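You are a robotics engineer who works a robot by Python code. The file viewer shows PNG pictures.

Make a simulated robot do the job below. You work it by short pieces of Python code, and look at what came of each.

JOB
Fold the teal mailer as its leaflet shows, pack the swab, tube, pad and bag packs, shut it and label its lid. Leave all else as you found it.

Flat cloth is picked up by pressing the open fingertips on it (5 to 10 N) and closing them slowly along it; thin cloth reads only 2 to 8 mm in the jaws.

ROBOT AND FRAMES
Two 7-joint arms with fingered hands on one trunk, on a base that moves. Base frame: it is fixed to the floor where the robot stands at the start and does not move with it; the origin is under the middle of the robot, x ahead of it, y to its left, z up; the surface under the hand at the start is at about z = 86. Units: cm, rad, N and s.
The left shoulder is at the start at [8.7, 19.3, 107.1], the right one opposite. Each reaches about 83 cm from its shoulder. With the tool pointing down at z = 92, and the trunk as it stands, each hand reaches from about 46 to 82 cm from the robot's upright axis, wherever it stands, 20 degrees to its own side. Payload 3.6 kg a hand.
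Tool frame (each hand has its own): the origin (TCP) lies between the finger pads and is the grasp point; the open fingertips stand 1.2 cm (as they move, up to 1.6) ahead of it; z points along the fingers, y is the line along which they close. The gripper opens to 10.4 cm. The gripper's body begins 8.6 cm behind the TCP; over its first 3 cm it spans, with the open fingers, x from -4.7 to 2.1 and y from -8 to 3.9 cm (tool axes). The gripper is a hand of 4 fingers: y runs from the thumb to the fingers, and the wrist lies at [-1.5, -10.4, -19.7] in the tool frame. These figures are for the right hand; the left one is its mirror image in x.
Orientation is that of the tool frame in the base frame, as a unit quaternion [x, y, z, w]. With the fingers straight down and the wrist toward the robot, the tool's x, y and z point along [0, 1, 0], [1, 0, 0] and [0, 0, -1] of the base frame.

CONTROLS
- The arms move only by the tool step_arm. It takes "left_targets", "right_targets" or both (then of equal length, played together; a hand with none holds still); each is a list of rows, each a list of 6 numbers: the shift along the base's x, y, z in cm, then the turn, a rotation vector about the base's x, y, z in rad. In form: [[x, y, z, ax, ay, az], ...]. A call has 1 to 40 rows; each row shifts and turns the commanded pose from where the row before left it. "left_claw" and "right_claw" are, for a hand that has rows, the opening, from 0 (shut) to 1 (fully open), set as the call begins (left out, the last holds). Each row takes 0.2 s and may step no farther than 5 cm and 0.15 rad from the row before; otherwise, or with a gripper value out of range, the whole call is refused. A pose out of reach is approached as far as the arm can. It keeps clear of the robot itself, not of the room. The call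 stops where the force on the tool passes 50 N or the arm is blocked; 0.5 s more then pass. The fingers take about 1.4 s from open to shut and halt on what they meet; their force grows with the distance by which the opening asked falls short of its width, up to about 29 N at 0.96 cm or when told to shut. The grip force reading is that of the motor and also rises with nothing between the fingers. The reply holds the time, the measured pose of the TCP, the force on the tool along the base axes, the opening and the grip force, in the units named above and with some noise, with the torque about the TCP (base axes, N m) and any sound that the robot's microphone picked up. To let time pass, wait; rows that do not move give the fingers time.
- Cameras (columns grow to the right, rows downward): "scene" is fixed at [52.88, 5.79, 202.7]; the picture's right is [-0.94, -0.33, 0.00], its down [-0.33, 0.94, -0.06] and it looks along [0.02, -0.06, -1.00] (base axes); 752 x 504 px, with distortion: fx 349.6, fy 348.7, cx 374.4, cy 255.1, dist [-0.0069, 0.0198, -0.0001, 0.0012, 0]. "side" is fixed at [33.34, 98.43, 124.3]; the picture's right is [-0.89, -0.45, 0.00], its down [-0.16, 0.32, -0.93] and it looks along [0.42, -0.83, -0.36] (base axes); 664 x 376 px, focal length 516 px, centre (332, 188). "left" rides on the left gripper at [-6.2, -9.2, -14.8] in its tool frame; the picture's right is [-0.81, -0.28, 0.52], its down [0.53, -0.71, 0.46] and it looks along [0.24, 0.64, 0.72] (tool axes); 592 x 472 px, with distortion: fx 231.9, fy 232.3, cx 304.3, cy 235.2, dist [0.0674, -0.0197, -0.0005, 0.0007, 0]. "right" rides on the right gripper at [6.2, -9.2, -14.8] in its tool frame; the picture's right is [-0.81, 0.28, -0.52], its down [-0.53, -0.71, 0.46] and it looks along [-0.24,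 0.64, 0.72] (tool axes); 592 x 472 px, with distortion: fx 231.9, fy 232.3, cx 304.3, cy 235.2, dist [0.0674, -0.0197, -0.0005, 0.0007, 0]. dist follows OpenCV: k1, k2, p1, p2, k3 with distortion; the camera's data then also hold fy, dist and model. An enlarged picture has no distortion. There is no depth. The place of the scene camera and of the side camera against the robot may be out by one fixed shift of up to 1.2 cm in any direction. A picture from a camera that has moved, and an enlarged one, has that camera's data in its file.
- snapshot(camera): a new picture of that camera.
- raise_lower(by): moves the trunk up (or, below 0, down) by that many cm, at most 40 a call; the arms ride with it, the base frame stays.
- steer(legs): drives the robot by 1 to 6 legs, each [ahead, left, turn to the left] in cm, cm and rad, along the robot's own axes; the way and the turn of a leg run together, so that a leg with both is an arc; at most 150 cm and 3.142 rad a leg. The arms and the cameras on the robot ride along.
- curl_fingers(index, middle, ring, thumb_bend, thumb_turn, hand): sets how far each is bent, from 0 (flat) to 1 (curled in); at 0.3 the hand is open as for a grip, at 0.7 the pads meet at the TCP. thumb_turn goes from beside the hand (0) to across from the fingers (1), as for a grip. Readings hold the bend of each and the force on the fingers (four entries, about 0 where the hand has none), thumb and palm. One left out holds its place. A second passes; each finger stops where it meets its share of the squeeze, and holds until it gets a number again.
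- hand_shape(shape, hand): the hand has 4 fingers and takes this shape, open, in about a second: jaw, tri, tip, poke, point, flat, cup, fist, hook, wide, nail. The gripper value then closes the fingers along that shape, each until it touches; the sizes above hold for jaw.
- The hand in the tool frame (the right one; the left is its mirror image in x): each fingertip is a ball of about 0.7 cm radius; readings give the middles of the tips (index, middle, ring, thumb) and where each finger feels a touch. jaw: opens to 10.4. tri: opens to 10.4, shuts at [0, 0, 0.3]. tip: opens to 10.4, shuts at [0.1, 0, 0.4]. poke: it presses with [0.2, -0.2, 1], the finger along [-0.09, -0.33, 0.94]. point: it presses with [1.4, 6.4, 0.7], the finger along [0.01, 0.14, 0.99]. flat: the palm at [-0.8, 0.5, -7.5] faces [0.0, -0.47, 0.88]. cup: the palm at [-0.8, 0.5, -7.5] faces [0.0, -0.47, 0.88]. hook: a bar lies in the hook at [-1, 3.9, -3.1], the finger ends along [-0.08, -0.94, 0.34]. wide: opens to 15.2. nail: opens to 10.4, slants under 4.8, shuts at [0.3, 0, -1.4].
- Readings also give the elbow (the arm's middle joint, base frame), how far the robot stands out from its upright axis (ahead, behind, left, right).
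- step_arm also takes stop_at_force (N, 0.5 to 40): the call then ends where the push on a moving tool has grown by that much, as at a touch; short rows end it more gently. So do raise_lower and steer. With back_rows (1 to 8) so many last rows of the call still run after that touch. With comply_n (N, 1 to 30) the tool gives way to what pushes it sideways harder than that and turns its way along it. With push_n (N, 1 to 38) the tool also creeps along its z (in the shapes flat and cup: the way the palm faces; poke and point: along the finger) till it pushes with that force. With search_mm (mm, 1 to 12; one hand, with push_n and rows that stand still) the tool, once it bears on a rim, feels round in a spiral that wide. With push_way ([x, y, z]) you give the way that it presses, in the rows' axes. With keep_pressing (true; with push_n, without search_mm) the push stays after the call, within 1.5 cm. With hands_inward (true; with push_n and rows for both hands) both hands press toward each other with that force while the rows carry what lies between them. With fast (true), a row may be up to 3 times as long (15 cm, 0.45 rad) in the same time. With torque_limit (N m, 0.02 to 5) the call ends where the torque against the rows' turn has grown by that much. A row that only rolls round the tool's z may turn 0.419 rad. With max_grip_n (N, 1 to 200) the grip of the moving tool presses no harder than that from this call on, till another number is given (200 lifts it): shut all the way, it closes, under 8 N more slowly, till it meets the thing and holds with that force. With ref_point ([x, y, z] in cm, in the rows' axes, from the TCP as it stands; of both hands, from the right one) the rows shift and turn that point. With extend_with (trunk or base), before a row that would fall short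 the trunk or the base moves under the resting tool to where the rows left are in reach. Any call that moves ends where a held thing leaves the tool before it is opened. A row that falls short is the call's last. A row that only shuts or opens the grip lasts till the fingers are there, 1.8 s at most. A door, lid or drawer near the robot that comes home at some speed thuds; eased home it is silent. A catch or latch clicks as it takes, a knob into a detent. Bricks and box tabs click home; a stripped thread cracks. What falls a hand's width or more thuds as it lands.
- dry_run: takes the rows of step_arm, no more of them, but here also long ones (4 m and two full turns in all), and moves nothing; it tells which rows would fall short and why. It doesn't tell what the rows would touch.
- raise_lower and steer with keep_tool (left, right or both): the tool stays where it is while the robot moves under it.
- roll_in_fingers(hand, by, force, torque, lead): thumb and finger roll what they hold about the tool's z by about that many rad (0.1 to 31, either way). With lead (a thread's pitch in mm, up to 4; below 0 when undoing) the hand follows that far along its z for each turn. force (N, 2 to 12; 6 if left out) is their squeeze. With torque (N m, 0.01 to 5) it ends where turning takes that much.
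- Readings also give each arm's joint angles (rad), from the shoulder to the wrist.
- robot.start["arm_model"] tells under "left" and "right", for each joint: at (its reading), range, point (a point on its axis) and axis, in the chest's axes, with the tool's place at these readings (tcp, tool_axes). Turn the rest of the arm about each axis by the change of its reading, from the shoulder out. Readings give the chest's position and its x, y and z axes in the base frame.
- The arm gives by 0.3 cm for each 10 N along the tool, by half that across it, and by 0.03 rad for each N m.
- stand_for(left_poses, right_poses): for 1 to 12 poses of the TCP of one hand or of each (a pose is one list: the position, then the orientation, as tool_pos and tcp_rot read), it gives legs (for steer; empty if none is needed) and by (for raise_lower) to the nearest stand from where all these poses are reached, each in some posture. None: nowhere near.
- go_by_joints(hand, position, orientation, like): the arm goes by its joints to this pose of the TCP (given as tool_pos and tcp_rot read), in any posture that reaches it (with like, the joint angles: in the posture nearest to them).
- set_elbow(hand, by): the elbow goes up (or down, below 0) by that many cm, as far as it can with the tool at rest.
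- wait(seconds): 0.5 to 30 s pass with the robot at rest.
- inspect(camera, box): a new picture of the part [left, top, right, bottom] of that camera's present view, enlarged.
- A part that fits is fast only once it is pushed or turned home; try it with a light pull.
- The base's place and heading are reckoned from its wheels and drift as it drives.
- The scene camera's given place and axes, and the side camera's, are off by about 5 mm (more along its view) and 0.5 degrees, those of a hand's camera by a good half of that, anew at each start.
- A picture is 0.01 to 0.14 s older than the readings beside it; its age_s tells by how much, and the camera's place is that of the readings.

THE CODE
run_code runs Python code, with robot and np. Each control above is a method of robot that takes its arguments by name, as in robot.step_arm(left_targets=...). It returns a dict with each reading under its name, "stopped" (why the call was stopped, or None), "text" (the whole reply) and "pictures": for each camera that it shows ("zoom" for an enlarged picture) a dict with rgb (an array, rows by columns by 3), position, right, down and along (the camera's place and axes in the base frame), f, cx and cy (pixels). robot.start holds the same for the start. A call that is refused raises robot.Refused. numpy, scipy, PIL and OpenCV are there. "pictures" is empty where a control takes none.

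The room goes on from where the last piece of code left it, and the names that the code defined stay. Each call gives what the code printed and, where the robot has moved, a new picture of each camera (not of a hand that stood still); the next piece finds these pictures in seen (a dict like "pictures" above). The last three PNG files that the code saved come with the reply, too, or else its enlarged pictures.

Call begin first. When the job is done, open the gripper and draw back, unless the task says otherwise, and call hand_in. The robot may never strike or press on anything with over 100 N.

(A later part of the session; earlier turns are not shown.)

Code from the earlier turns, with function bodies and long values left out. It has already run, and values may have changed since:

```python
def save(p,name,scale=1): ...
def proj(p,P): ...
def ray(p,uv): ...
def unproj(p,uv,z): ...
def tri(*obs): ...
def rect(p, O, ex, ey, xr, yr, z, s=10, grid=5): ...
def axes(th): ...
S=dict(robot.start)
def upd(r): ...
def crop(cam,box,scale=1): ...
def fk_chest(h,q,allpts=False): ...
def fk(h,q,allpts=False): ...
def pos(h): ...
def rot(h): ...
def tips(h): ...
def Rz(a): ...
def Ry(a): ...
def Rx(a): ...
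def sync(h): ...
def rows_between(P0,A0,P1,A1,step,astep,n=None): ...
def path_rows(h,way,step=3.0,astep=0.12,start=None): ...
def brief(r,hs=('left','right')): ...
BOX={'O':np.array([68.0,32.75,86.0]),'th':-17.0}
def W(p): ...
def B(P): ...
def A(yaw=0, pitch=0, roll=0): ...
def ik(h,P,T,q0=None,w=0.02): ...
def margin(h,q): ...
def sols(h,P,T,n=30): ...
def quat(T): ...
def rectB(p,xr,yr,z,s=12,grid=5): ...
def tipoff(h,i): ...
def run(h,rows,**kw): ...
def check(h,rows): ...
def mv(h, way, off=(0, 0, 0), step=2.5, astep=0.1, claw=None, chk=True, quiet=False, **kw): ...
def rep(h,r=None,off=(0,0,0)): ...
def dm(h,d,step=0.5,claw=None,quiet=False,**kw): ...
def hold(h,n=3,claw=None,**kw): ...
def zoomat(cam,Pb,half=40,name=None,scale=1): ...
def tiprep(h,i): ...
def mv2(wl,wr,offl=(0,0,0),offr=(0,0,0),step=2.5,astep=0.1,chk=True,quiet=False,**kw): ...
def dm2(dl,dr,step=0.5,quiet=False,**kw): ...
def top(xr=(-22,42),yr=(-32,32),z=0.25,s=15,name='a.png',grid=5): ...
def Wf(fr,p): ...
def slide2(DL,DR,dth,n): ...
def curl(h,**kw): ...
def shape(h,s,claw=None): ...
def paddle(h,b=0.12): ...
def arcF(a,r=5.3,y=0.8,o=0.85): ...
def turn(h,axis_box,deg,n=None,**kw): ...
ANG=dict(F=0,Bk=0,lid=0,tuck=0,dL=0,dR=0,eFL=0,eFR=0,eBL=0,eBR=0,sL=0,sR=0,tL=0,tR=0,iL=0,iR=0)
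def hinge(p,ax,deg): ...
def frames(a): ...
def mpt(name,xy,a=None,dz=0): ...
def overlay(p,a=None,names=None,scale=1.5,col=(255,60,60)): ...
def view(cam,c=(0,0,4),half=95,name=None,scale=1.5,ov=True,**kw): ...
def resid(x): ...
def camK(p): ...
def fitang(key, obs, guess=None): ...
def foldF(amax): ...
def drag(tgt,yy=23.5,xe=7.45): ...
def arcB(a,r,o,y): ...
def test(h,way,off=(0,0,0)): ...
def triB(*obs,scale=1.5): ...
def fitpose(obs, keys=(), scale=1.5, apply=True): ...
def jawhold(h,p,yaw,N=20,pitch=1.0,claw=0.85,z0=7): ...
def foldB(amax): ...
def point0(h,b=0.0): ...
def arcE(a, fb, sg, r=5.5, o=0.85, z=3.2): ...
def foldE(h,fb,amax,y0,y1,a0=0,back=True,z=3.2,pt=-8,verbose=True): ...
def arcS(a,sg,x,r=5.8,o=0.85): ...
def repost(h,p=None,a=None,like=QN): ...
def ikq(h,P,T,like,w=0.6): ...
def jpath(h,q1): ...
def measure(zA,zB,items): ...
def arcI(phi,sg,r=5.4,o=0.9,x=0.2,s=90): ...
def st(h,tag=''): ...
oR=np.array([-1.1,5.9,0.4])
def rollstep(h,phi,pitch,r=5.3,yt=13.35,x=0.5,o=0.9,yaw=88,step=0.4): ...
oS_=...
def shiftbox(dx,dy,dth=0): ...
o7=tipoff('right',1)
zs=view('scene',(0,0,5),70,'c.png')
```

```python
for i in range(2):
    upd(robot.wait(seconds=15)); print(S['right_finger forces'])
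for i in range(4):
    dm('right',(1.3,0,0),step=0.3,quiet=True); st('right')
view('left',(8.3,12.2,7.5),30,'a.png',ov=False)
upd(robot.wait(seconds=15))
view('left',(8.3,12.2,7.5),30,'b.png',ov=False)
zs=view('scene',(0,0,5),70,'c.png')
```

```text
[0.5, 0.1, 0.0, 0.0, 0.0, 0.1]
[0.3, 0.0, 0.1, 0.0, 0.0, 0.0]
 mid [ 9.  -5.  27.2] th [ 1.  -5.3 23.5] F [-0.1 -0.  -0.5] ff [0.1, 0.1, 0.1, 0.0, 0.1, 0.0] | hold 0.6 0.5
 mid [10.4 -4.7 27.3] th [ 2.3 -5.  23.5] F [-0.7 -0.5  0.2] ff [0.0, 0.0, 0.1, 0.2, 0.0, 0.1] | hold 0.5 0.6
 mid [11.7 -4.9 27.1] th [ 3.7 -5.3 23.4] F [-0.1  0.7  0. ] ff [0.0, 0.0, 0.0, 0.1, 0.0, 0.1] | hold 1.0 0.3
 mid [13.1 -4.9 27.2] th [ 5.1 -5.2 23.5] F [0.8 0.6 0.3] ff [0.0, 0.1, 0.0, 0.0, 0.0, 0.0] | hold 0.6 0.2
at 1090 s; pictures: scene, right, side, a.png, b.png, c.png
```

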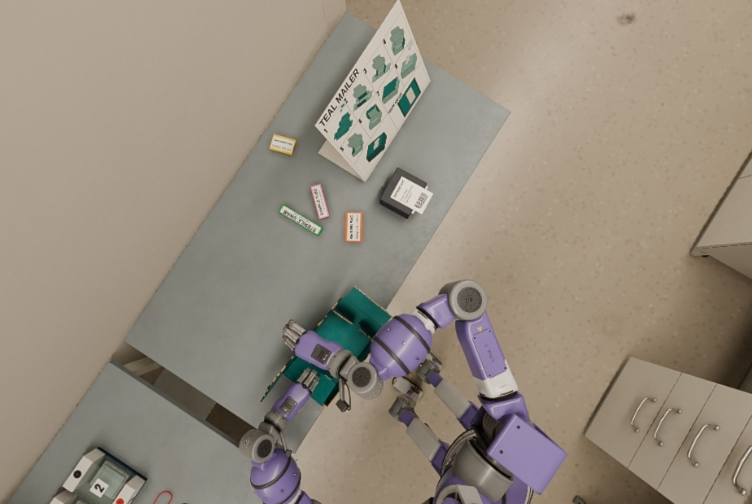

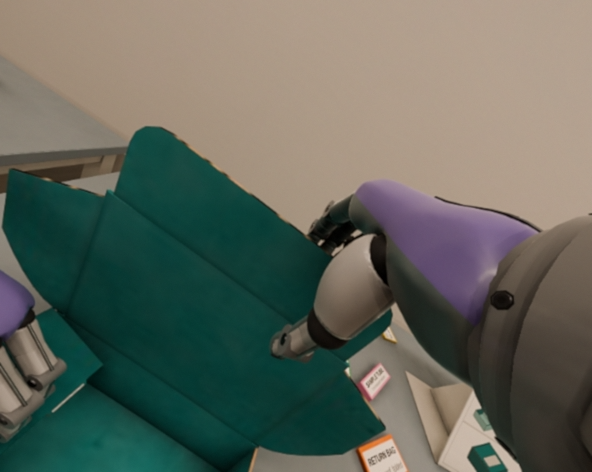

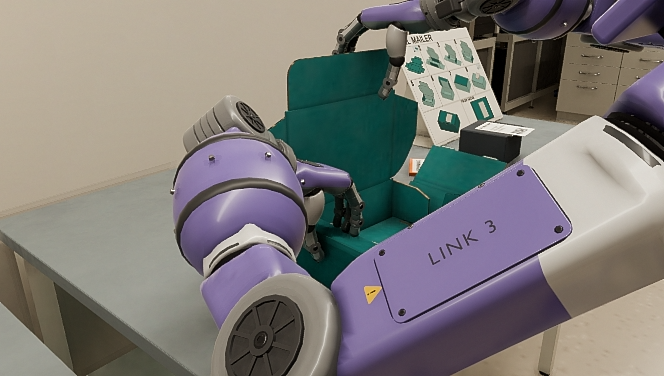

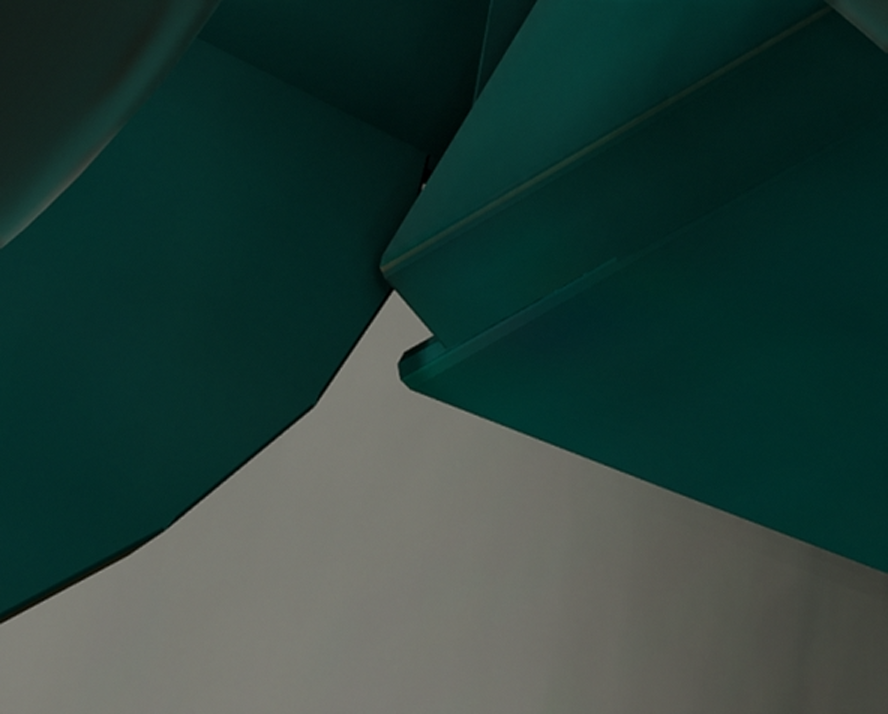

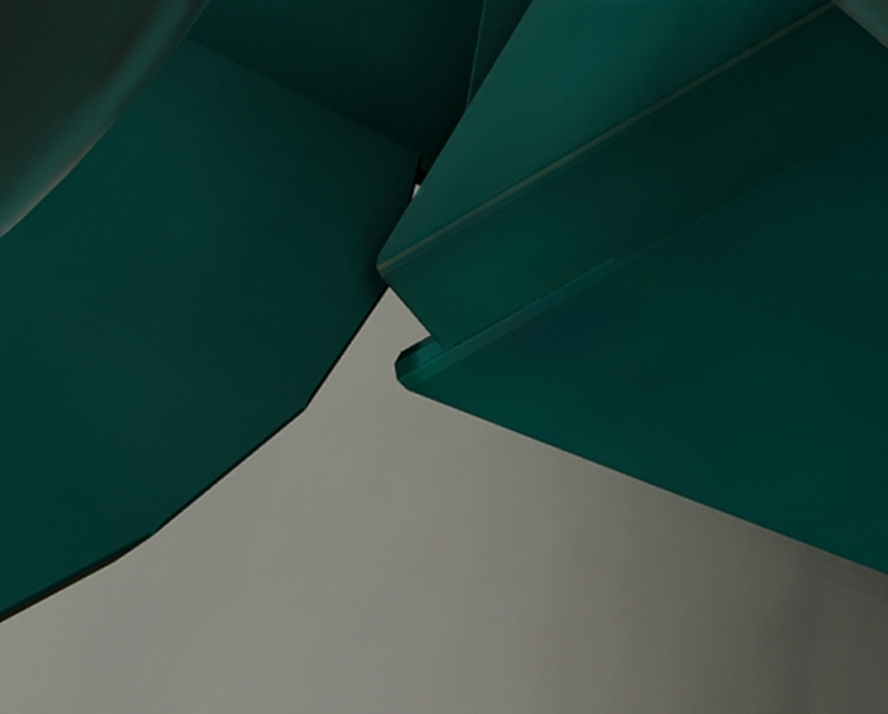

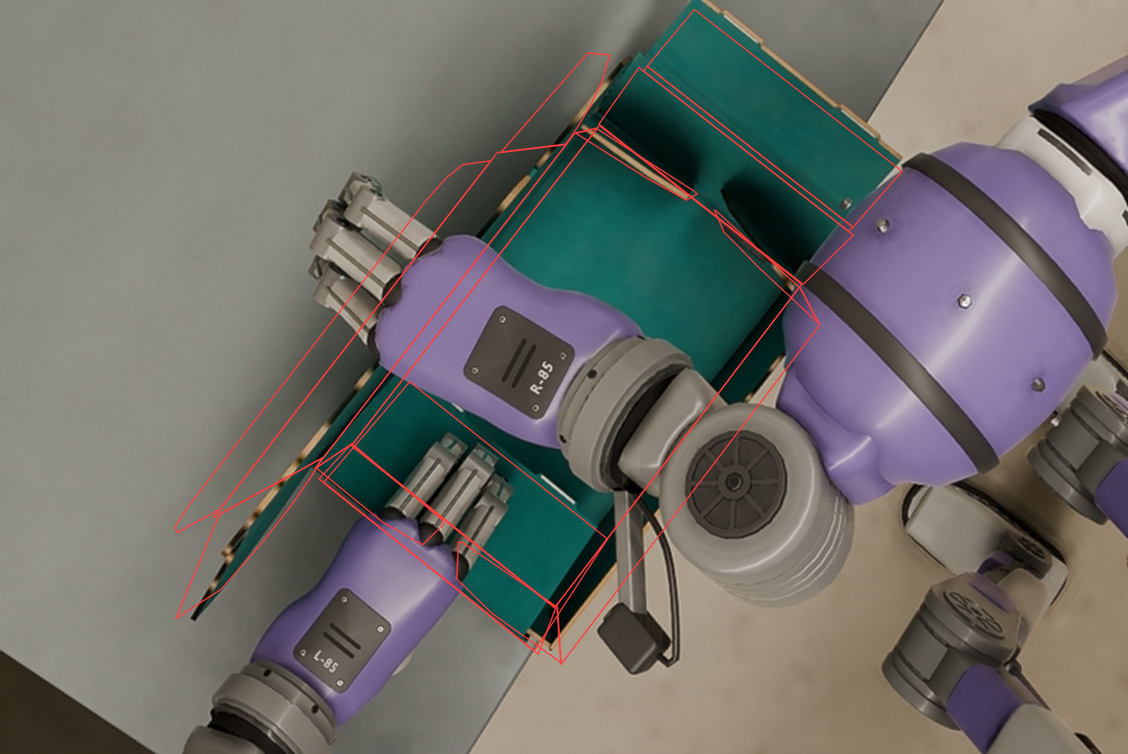

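```python
ANG.update(Bk=91,lid=-1)
mv('right',[((13.1,-5,33.5),None),((2,-4,33.5),None),((-1,-4,22),A(15,0))],off=o7,step=2)
hold('right',3,claw=1.0)
mv('right',[((-2.2,-3.5,12),A(15,-30))],off=oR,step=1.5)
curl('right',thumb_bend=0.37)
zr=view('right',(-3,2,5),230,'a.png'); st('left'); print(B(tips('right')).round(2))
```

```text
right pt [-1.1  -3.98 21.8 ] F [ 0.3 -0.3  0.4] ff [0.0, 0.0, 0.0, 0.0, 0.0, 0.1] w 7.49 
  right pt [-2.02 -3.5  12.12] F [ 1.   0.6 -0.2] ff [0.0, 0.0, 0.0, 0.0, 0.1, 0.0] w 9.87 
 mid [0.9 7.2 7. ] th [-0.2 13.5  5.6] F [ 0.3 -0.1  0.8] ff [0.1, 0.7, 0.0, 0.0, 0.2, 0.0] | hold 0.0 0.0
[[ -2.45  -1.84  12.23]
 [ -1.99  -3.47  12.13]
 [ -1.35  -5.05  12.43]
 [-11.46  -4.73  17.71]]
at 1104 s; pictures: scene, right, side, a.png
```

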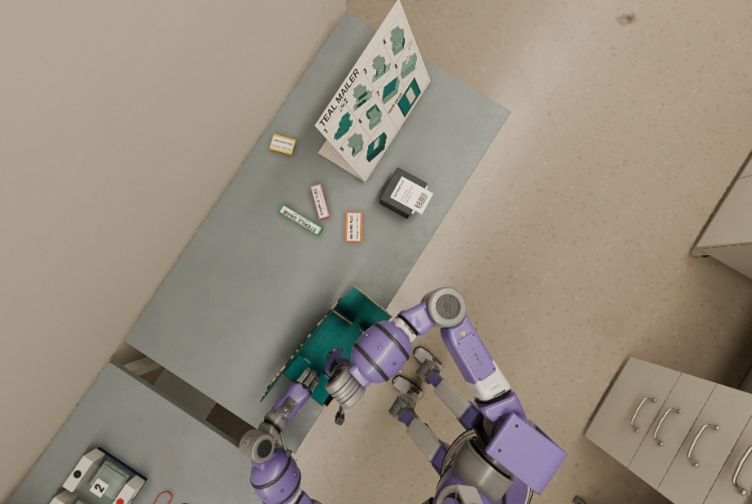

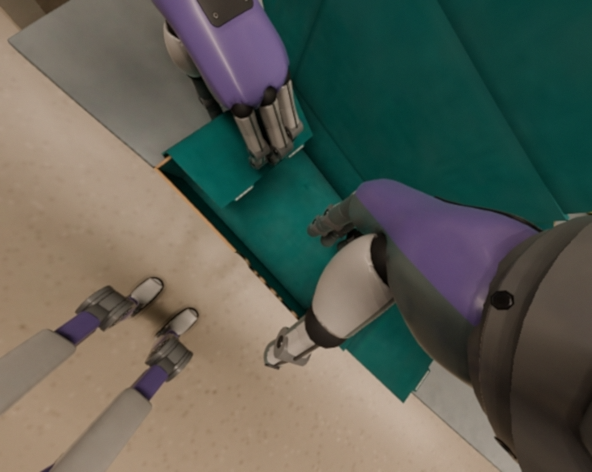

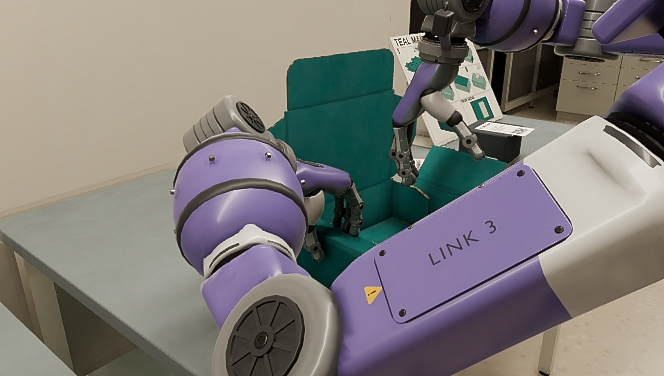

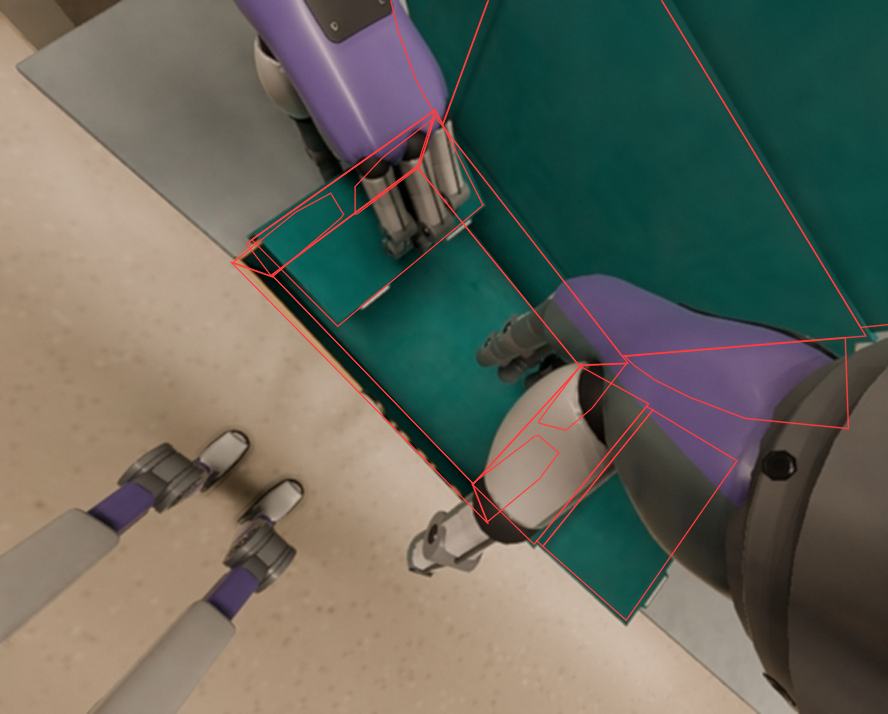

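```python
mv('right',[((-2.1,-3.5,9.0),None),((-2.1,-3.5,2.0),None)],off=oR,step=1.0)
for i in range(10):
    dm('right',(0,0,-0.3),step=0.3,quiet=True)
    if sum(S['right_finger forces'][:3])>13: break
st('right')
for b in (0.45,0.50,0.54):
    curl('right',thumb_bend=b); st('right',str(b)); print(S['right_fingertips'][3],S['right_bend'])
    if S['right_finger forces'][4]>4: break
st('left')
zr=view('right',(-3,2,5),230,'a.png')
view('left',(-7,12,7),60,'b.png',ov=False)
```

```text
right pt [-2.12 -3.5   2.02] F [ 0.7 -1.2  0.7] ff [0.0, 0.0, 0.0, 0.0, 0.0, 0.1] w 9.46 
 mid [-2.2 -3.3  1.1] th [-11.4  -4.5   6.1] F [ 1.2 -0.1 17.3] ff [7.3, 10.1, 0.1, 0.1, 0.1, 0.1] | hold 0.8 0.2
0.45 mid [-1.7 -3.2  1.1] th [-10.2  -4.1   5.7] F [-1.7 -0.9  4.7] ff [0.0, 3.2, 0.0, 0.0, 2.3, 0.0] | hold 0.6 0.4
[0.31, -3.93, 0.24] [0.3, 0.32, 0.3, 0.52, 0.97]
0.5 mid [-1.6 -3.3  1.1] th [-10.3  -4.2   5.7] F [-2.   0.3  0.7] ff [0.0, 0.4, 0.1, 0.0, 1.7, 0.0] | hold 0.7 0.1
[0.22, -4.06, 0.34] [0.3, 0.32, 0.3, 0.53, 0.97]
0.54 mid [-1.6 -3.2  1. ] th [-9.3 -3.6  5.1] F [0.2 0.3 0.6] ff [0.0, 0.9, 0.1, 0.0, 0.1, 0.0] | hold 0.6 0.7
[0.45, -2.85, 0.36] [0.3, 0.32, 0.3, 0.54, 0.97]
 mid [0.9 7.1 7. ] th [-0.1 13.3  5.6] F [0.  0.6 1. ] ff [0.3, 0.6, 0.1, 0.0, 0.7, 0.1] | hold 0.9 0.1
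at 1122 s; pictures: scene, right, side, a.png, b.png
```

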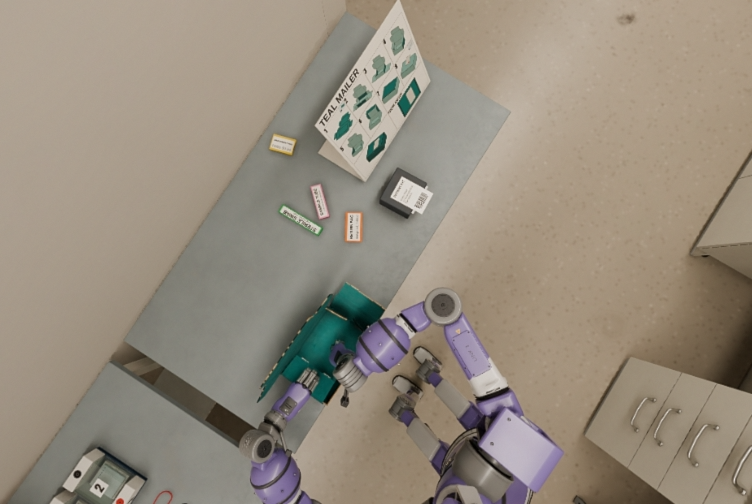

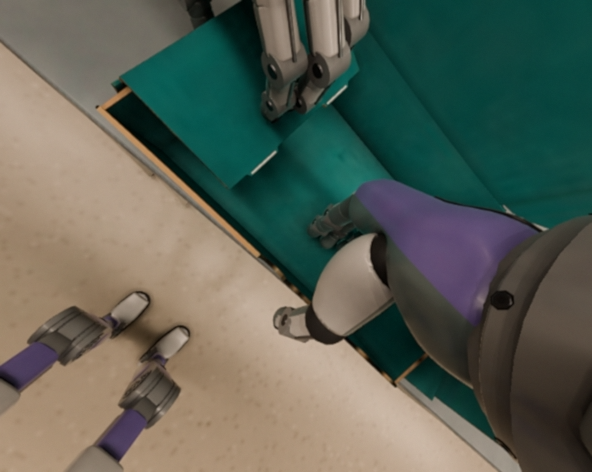

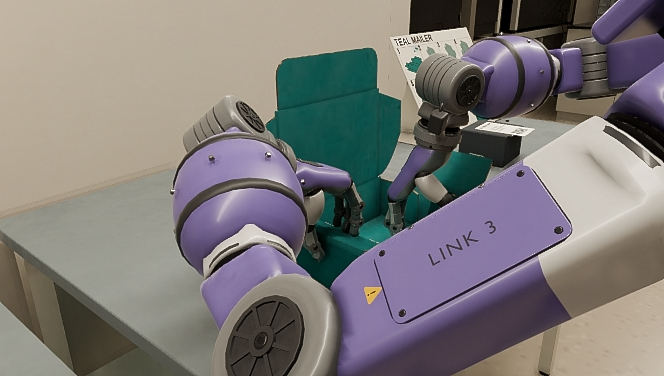

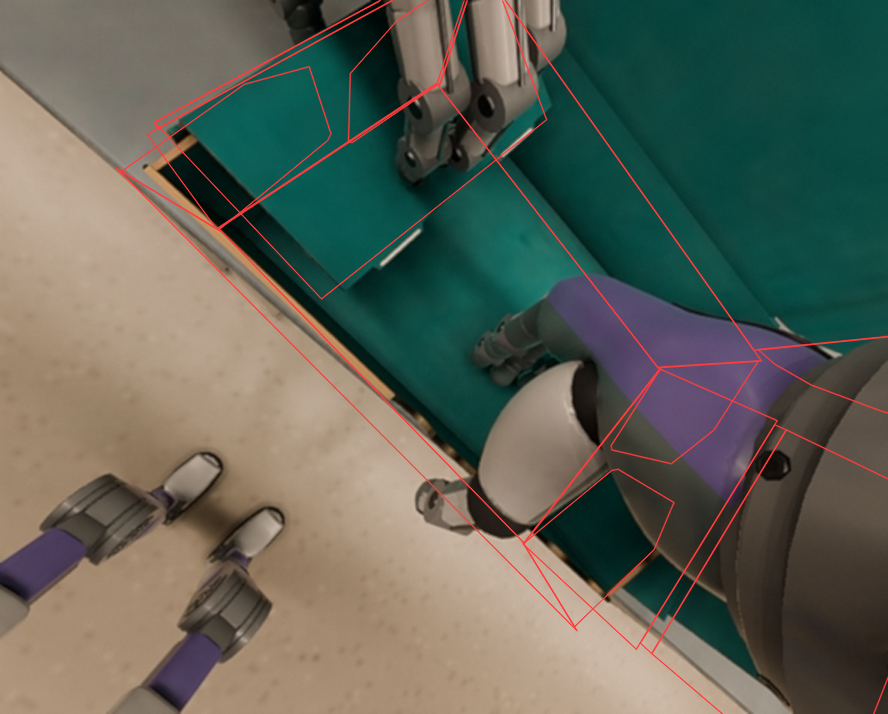

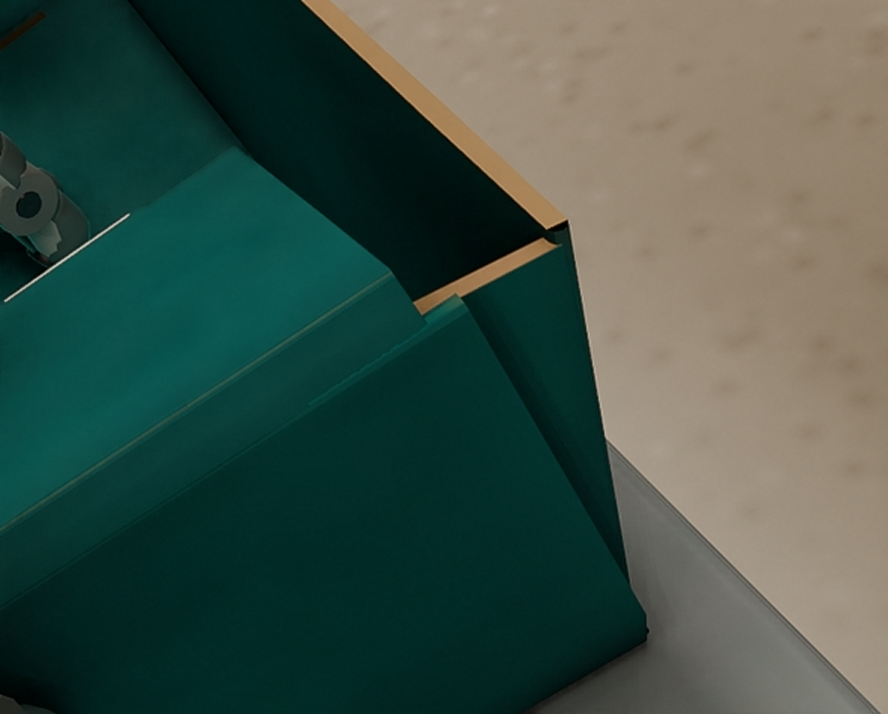

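```python
fitpose([(zr,'F',(-15.12,12),(147,168)),(zr,'F',(-15.12,-12),(607,599)),(zr,'sL',(-7.95,19.6),(170,135)),(zr,'sR',(-7.95,-19.6),(668,617)),(zr,'iL',(-7.3,27.27),(342,289)),(zr,'iL',(7.3,27.27),(551,108))],keys=('F','iL'))
curl('right',thumb_bend=0.42)
dm('right',(0,0,0.6),step=0.3,quiet=True)
rollstep('left',102,14,r=4.5,yt=13.3)
mv('right',[((-2.1,-3.5,1.7),A(15,-30))],off=oR,step=0.5)
def pressfloor(h,N=14,n=12):
    for i in range(n):
        hold(h,1); f=sum(S[h+'_finger forces'][:3])
        if f>N: break
        dm(h,(0,0,-0.3 if f<N-5 else -0.15),step=0.3,quiet=True)
pressfloor('right',14); st('right')
for b in (0.46,0.49,0.52,0.55):
    upd(robot.curl_fingers(hand='right',thumb_bend=b)); st('right',str(b)); print(S['right_fingertips'][3],S['right_bend'])
    f=sum(S['right_finger forces'][:3])
    if f<10: pressfloor('right',14); st('right','renew')
    if S['right_finger forces'][4]>4.5: break
st('left')
zr=view('right',(-3,2,5),230,'a.png')
view('left',(-7,12,7),60,'b.png',ov=False)
```

```text
shift [1.19 0.04 3.  ] {'F': np.float64(78.8), 'iL': np.float64(90.9)} res [-0.  1.  1. -1.  2.  0. -6. -0.  1.  2. -2. -3.]
in table frame [ 2.36 -0.91  0.  ] -2.09
phi 102 c 0.48 mid [0.5 7.2 7.5] th [-0.8 13.3  5.9] F [0.2 0.1 0.7] ff [0.0, 1.1, 0.1, 0.0, 0.2, 0.1] | hold 0.0 0.0
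  right pt [-1.9  -3.49  1.51] F [0.1 0.  0. ] ff [0.1, 0.0, 0.0, 0.0, 0.1, 0.0] w 8.82 
 mid [-2.2 -3.6  1.1] th [-10.8  -4.6   5.9] F [-0.9 -1.  14.5] ff [11.9, 2.9, 0.1, 0.1, 0.1, 0.0] | hold 0.8 0.0
0.46 mid [-2.3 -3.6  1.1] th [-10.4  -4.4   5.5] F [-1.2 -0.1 16.2] ff [8.8, 4.7, 0.0, 0.0, 2.4, 0.0] | hold 0.4 0.1
[0.31, -3.9, 0.41] [0.32, 0.34, 0.3, 0.44, 0.97]
0.49 mid [-2.3 -3.6  1.1] th [-10.1  -4.3   5.6] F [-1.8 -0.5 15.1] ff [8.5, 6.9, 0.1, 0.1, 0.8, 0.1] | hold 0.9 0.2
[0.28, -3.61, 0.15] [0.32, 0.34, 0.3, 0.55, 0.97]
0.52 mid [-2.2 -3.6  1.1] th [-10.   -4.3   5.6] F [-0.4  0.9 15. ] ff [10.8, 2.4, 0.0, 0.1, 1.8, 0.1] | hold 0.6 0.0
[0.28, -3.61, 0.15] [0.33, 0.34, 0.3, 0.54, 0.97]
0.55 mid [-2.3 -3.6  1.1] th [-8.4 -3.6  4.4] F [-2.2 -0.1 14.4] ff [9.5, 3.3, 0.1, 0.0, 4.0, 0.0] | hold 0.4 0.2
[0.53, -1.43, 0.32] [0.32, 0.34, 0.3, 0.48, 0.98]
 mid [0.4 7.4 7.5] th [-0.9 13.5  6.1] F [-0.5  0.4  0.9] ff [0.0, 0.4, 0.0, 0.0, 0.2, 0.0] | hold 3.3 4.0
at 1139 s; pictures: scene, right, left, side, a.png, b.png
```

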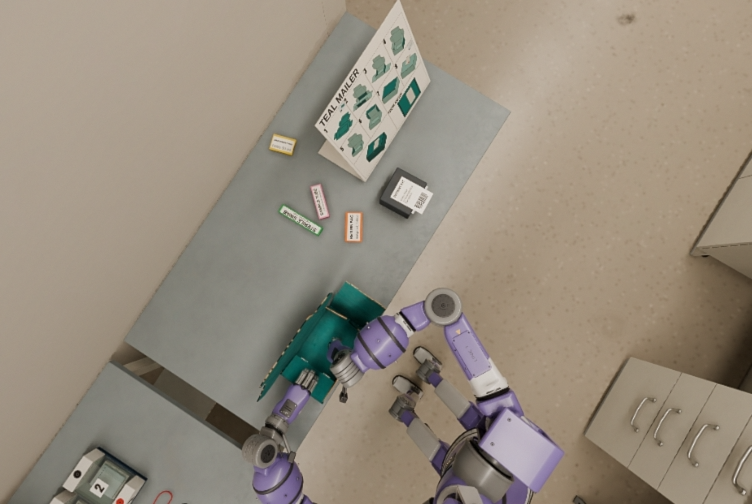

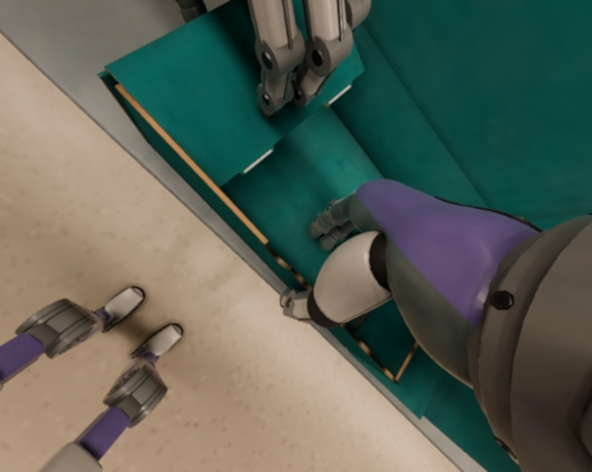

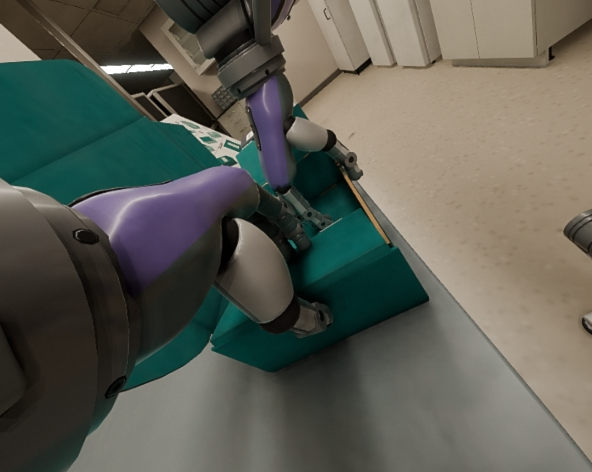

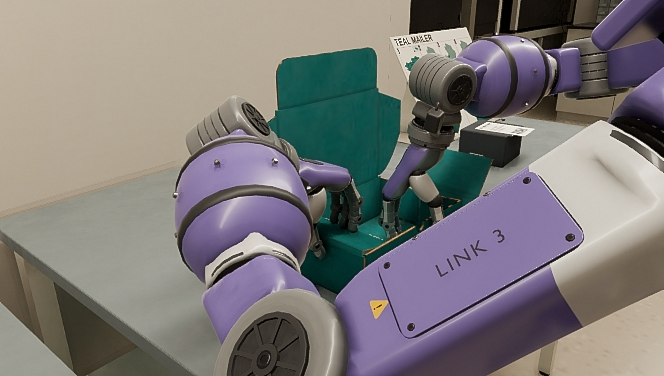

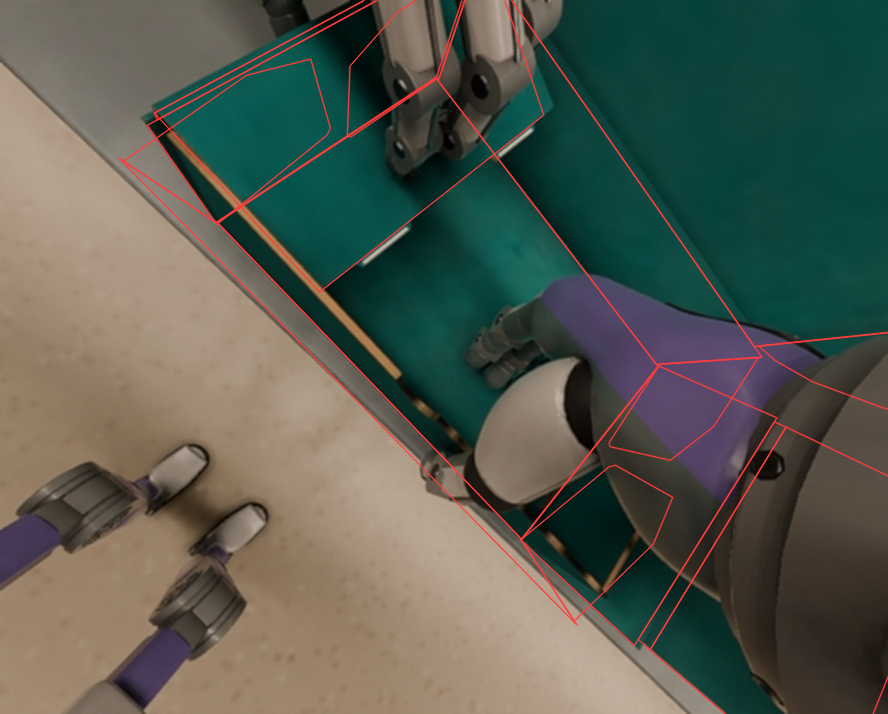

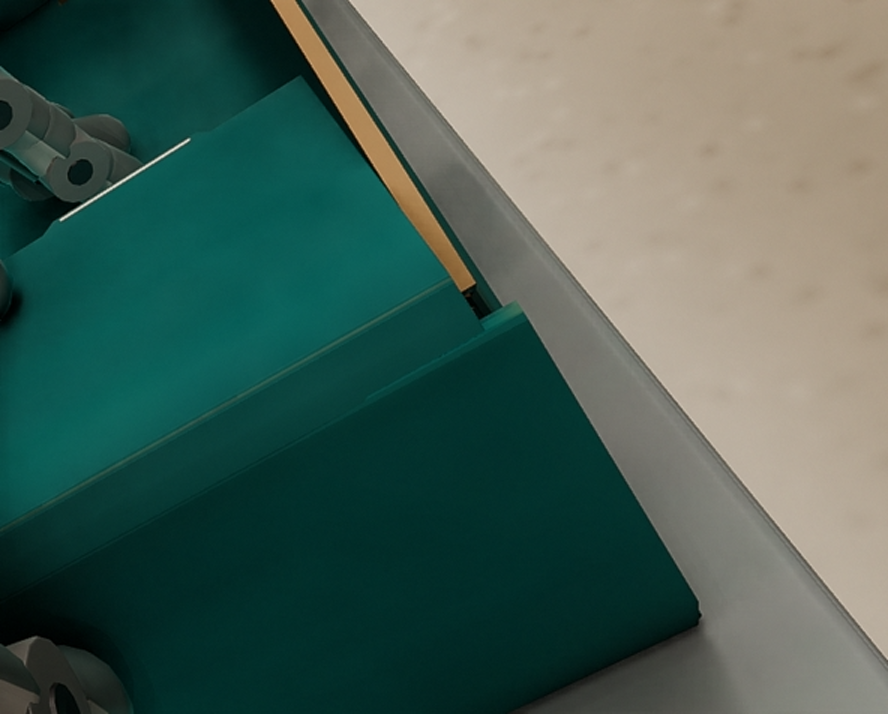

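```python
upd(robot.wait(seconds=30)); st('right')
upd(robot.curl_fingers(hand='right',thumb_bend=0.36)); st('right')
pressfloor('right',14); st('right'); st('left')
zr=view('right',(-3,2,5),230,'a.png')
view('left',(-7,12,7),60,'b.png',ov=False)
view('left',(8.3,12.2,7.5),30,'c.png',ov=False)
```

```text
mid [-2.3 -3.6  1.1] th [-8.4 -3.6  4.4] F [-1.6 -0.9 15.1] ff [9.5, 3.3, 0.0, 0.1, 3.7, 0.1] | hold 0.5 0.3
 mid [-2.2 -3.6  1.1] th [-9.1 -3.9  4.6] F [ 0.1  0.  13.7] ff [10.1, 2.5, 0.0, 0.0, 2.4, 0.0] | hold 0.6 0.2
 mid [-2.  -3.4  0.9] th [-8.8 -3.6  4.3] F [-0.3  0.  19.2] ff [14.7, 3.7, 0.0, 0.1, 1.7, 0.0] | hold 0.7 0.3
 mid [0.5 7.3 7.7] th [-0.8 13.4  6.1] F [ 0.1 -0.1  0.4] ff [0.0, 0.7, 0.0, 0.0, 0.3, 0.1] | hold 3.7 1.7
at 1173 s; pictures: scene, right, side, a.png, b.png, c.png
```

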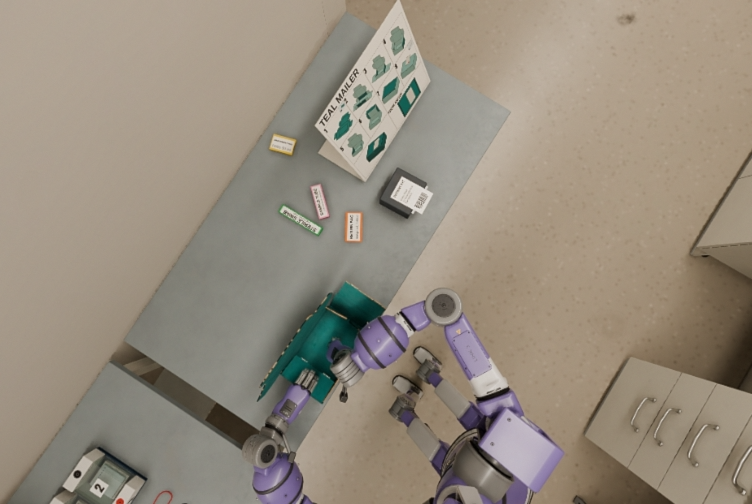

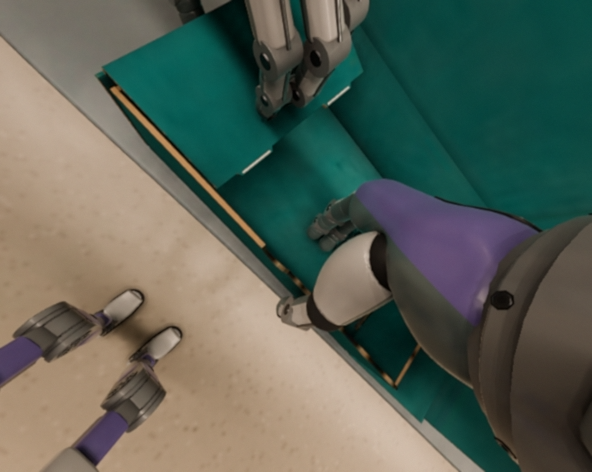

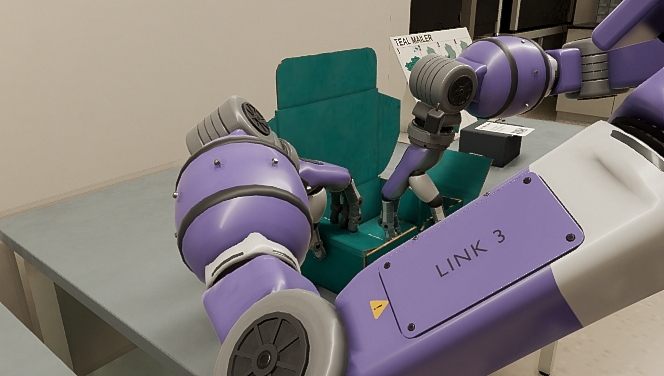

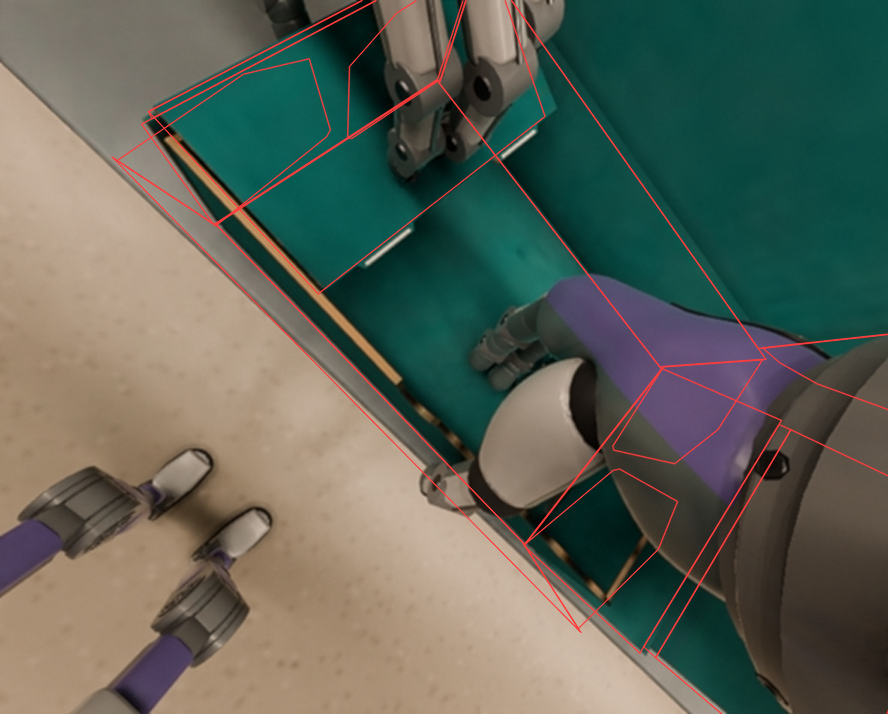

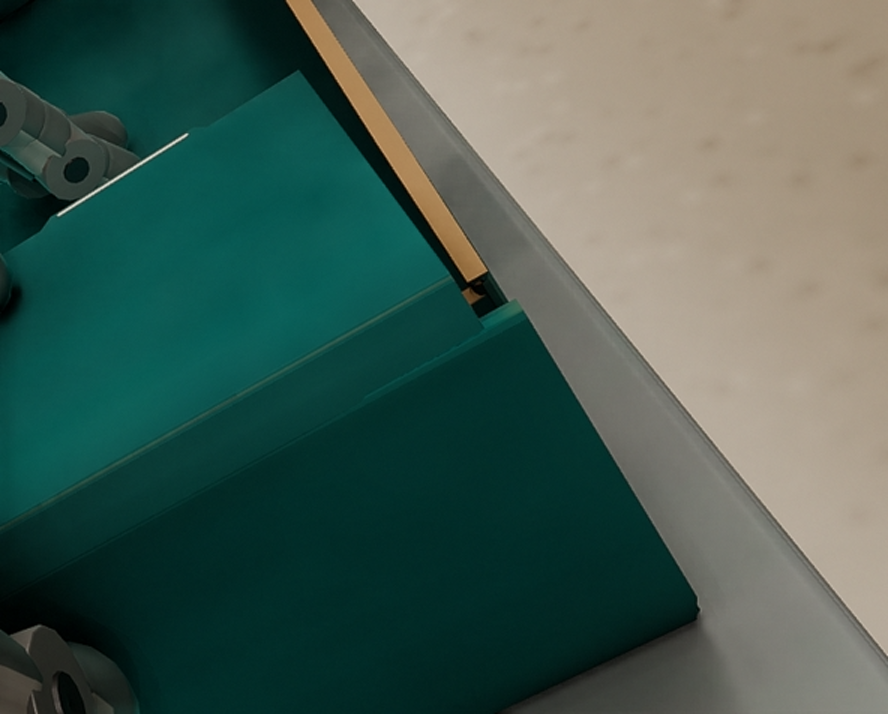

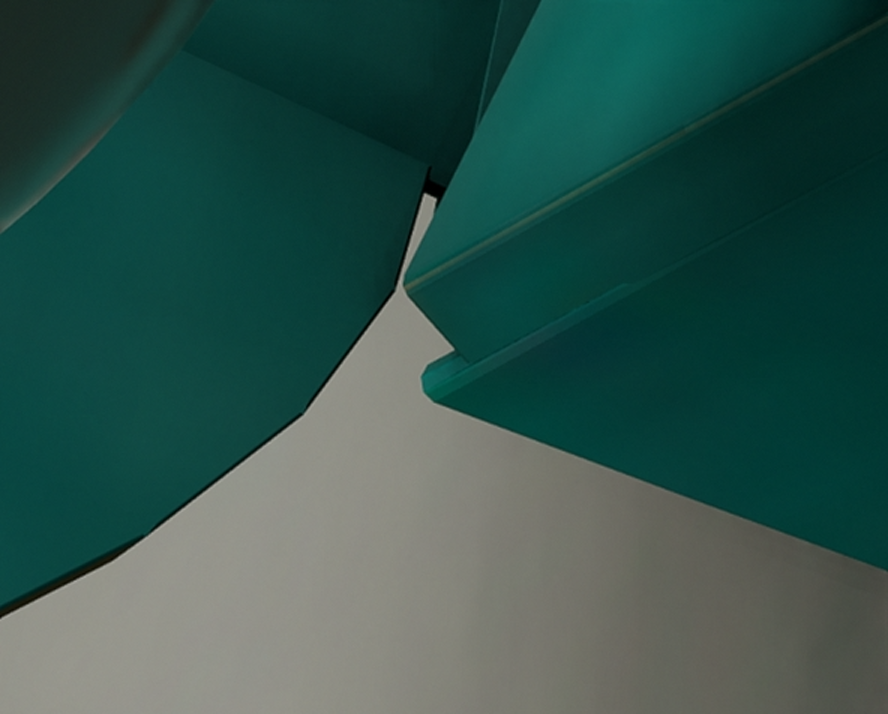

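```python
ANG.update(F=91)
for phi,p in ((110,13),(118,12),(126,10),(134,8),(142,6),(150,4)):
    rollstep('left',phi,p,r=4.6,yt=13.25)
    if sum(S['left_finger forces'][:3])>9: break
st('right')
zr=view('right',(-3,9,5),150,'a.png',ov=False)
view('left',(-3,12,5),150,'b.png',ov=False)
view('side',(-4,10,6),50,'c.png',ov=False)
```

```text
phi 110 c 0.47 mid [0.5 7.2 6.7] th [-0.8 13.5  5.2] F [-0.1  0.5  1. ] ff [0.4, 0.7, 0.0, 0.0, 0.0, 0.0] | hold 3.7 2.7
phi 118 c 0.46 mid [0.5 7.1 6.2] th [-0.9 13.3  5.1] F [-0.9 -0.9  0.4] ff [0.1, 1.3, 0.1, 0.1, 0.0, 0.1] | hold 3.8 2.4
phi 126 c 0.43 mid [0.6 7.8 5.6] th [-0.8 13.1  4.9] F [0.  0.2 2.2] ff [0.6, 0.3, 0.9, 0.1, 1.4, 0.0] | hold 3.7 2.4
phi 134 c 0.39 mid [0.6 7.8 4.9] th [-0.7 13.3  4. ] F [ 0.4 -0.1  2.8] ff [0.4, 0.1, 1.2, 0.0, 0.5, 0.0] | hold 3.8 2.6
phi 142 c 0.34 mid [0.5 8.5 4.4] th [-0.7 13.1  4. ] F [-1.1  2.   0.5] ff [1.6, 0.2, 0.2, 0.1, 4.4, 0.1] | hold 3.5 2.6
phi 150 c 0.29 mid [0.6 9.  4.2] th [-0.8 13.1  4.1] F [1.4 1.6 3.4] ff [1.2, 0.9, 0.0, 0.0, 4.3, 0.0] | hold 3.6 2.7
 mid [-2.  -3.4  1. ] th [-9.2 -3.7  4.4] F [-0.2 -0.4 19.1] ff [14.1, 3.6, 0.0, 0.0, 2.7, 0.0] | hold 0.9 4.3
at 1179 s; pictures: scene, right, left, side, a.png, b.png, c.png
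```

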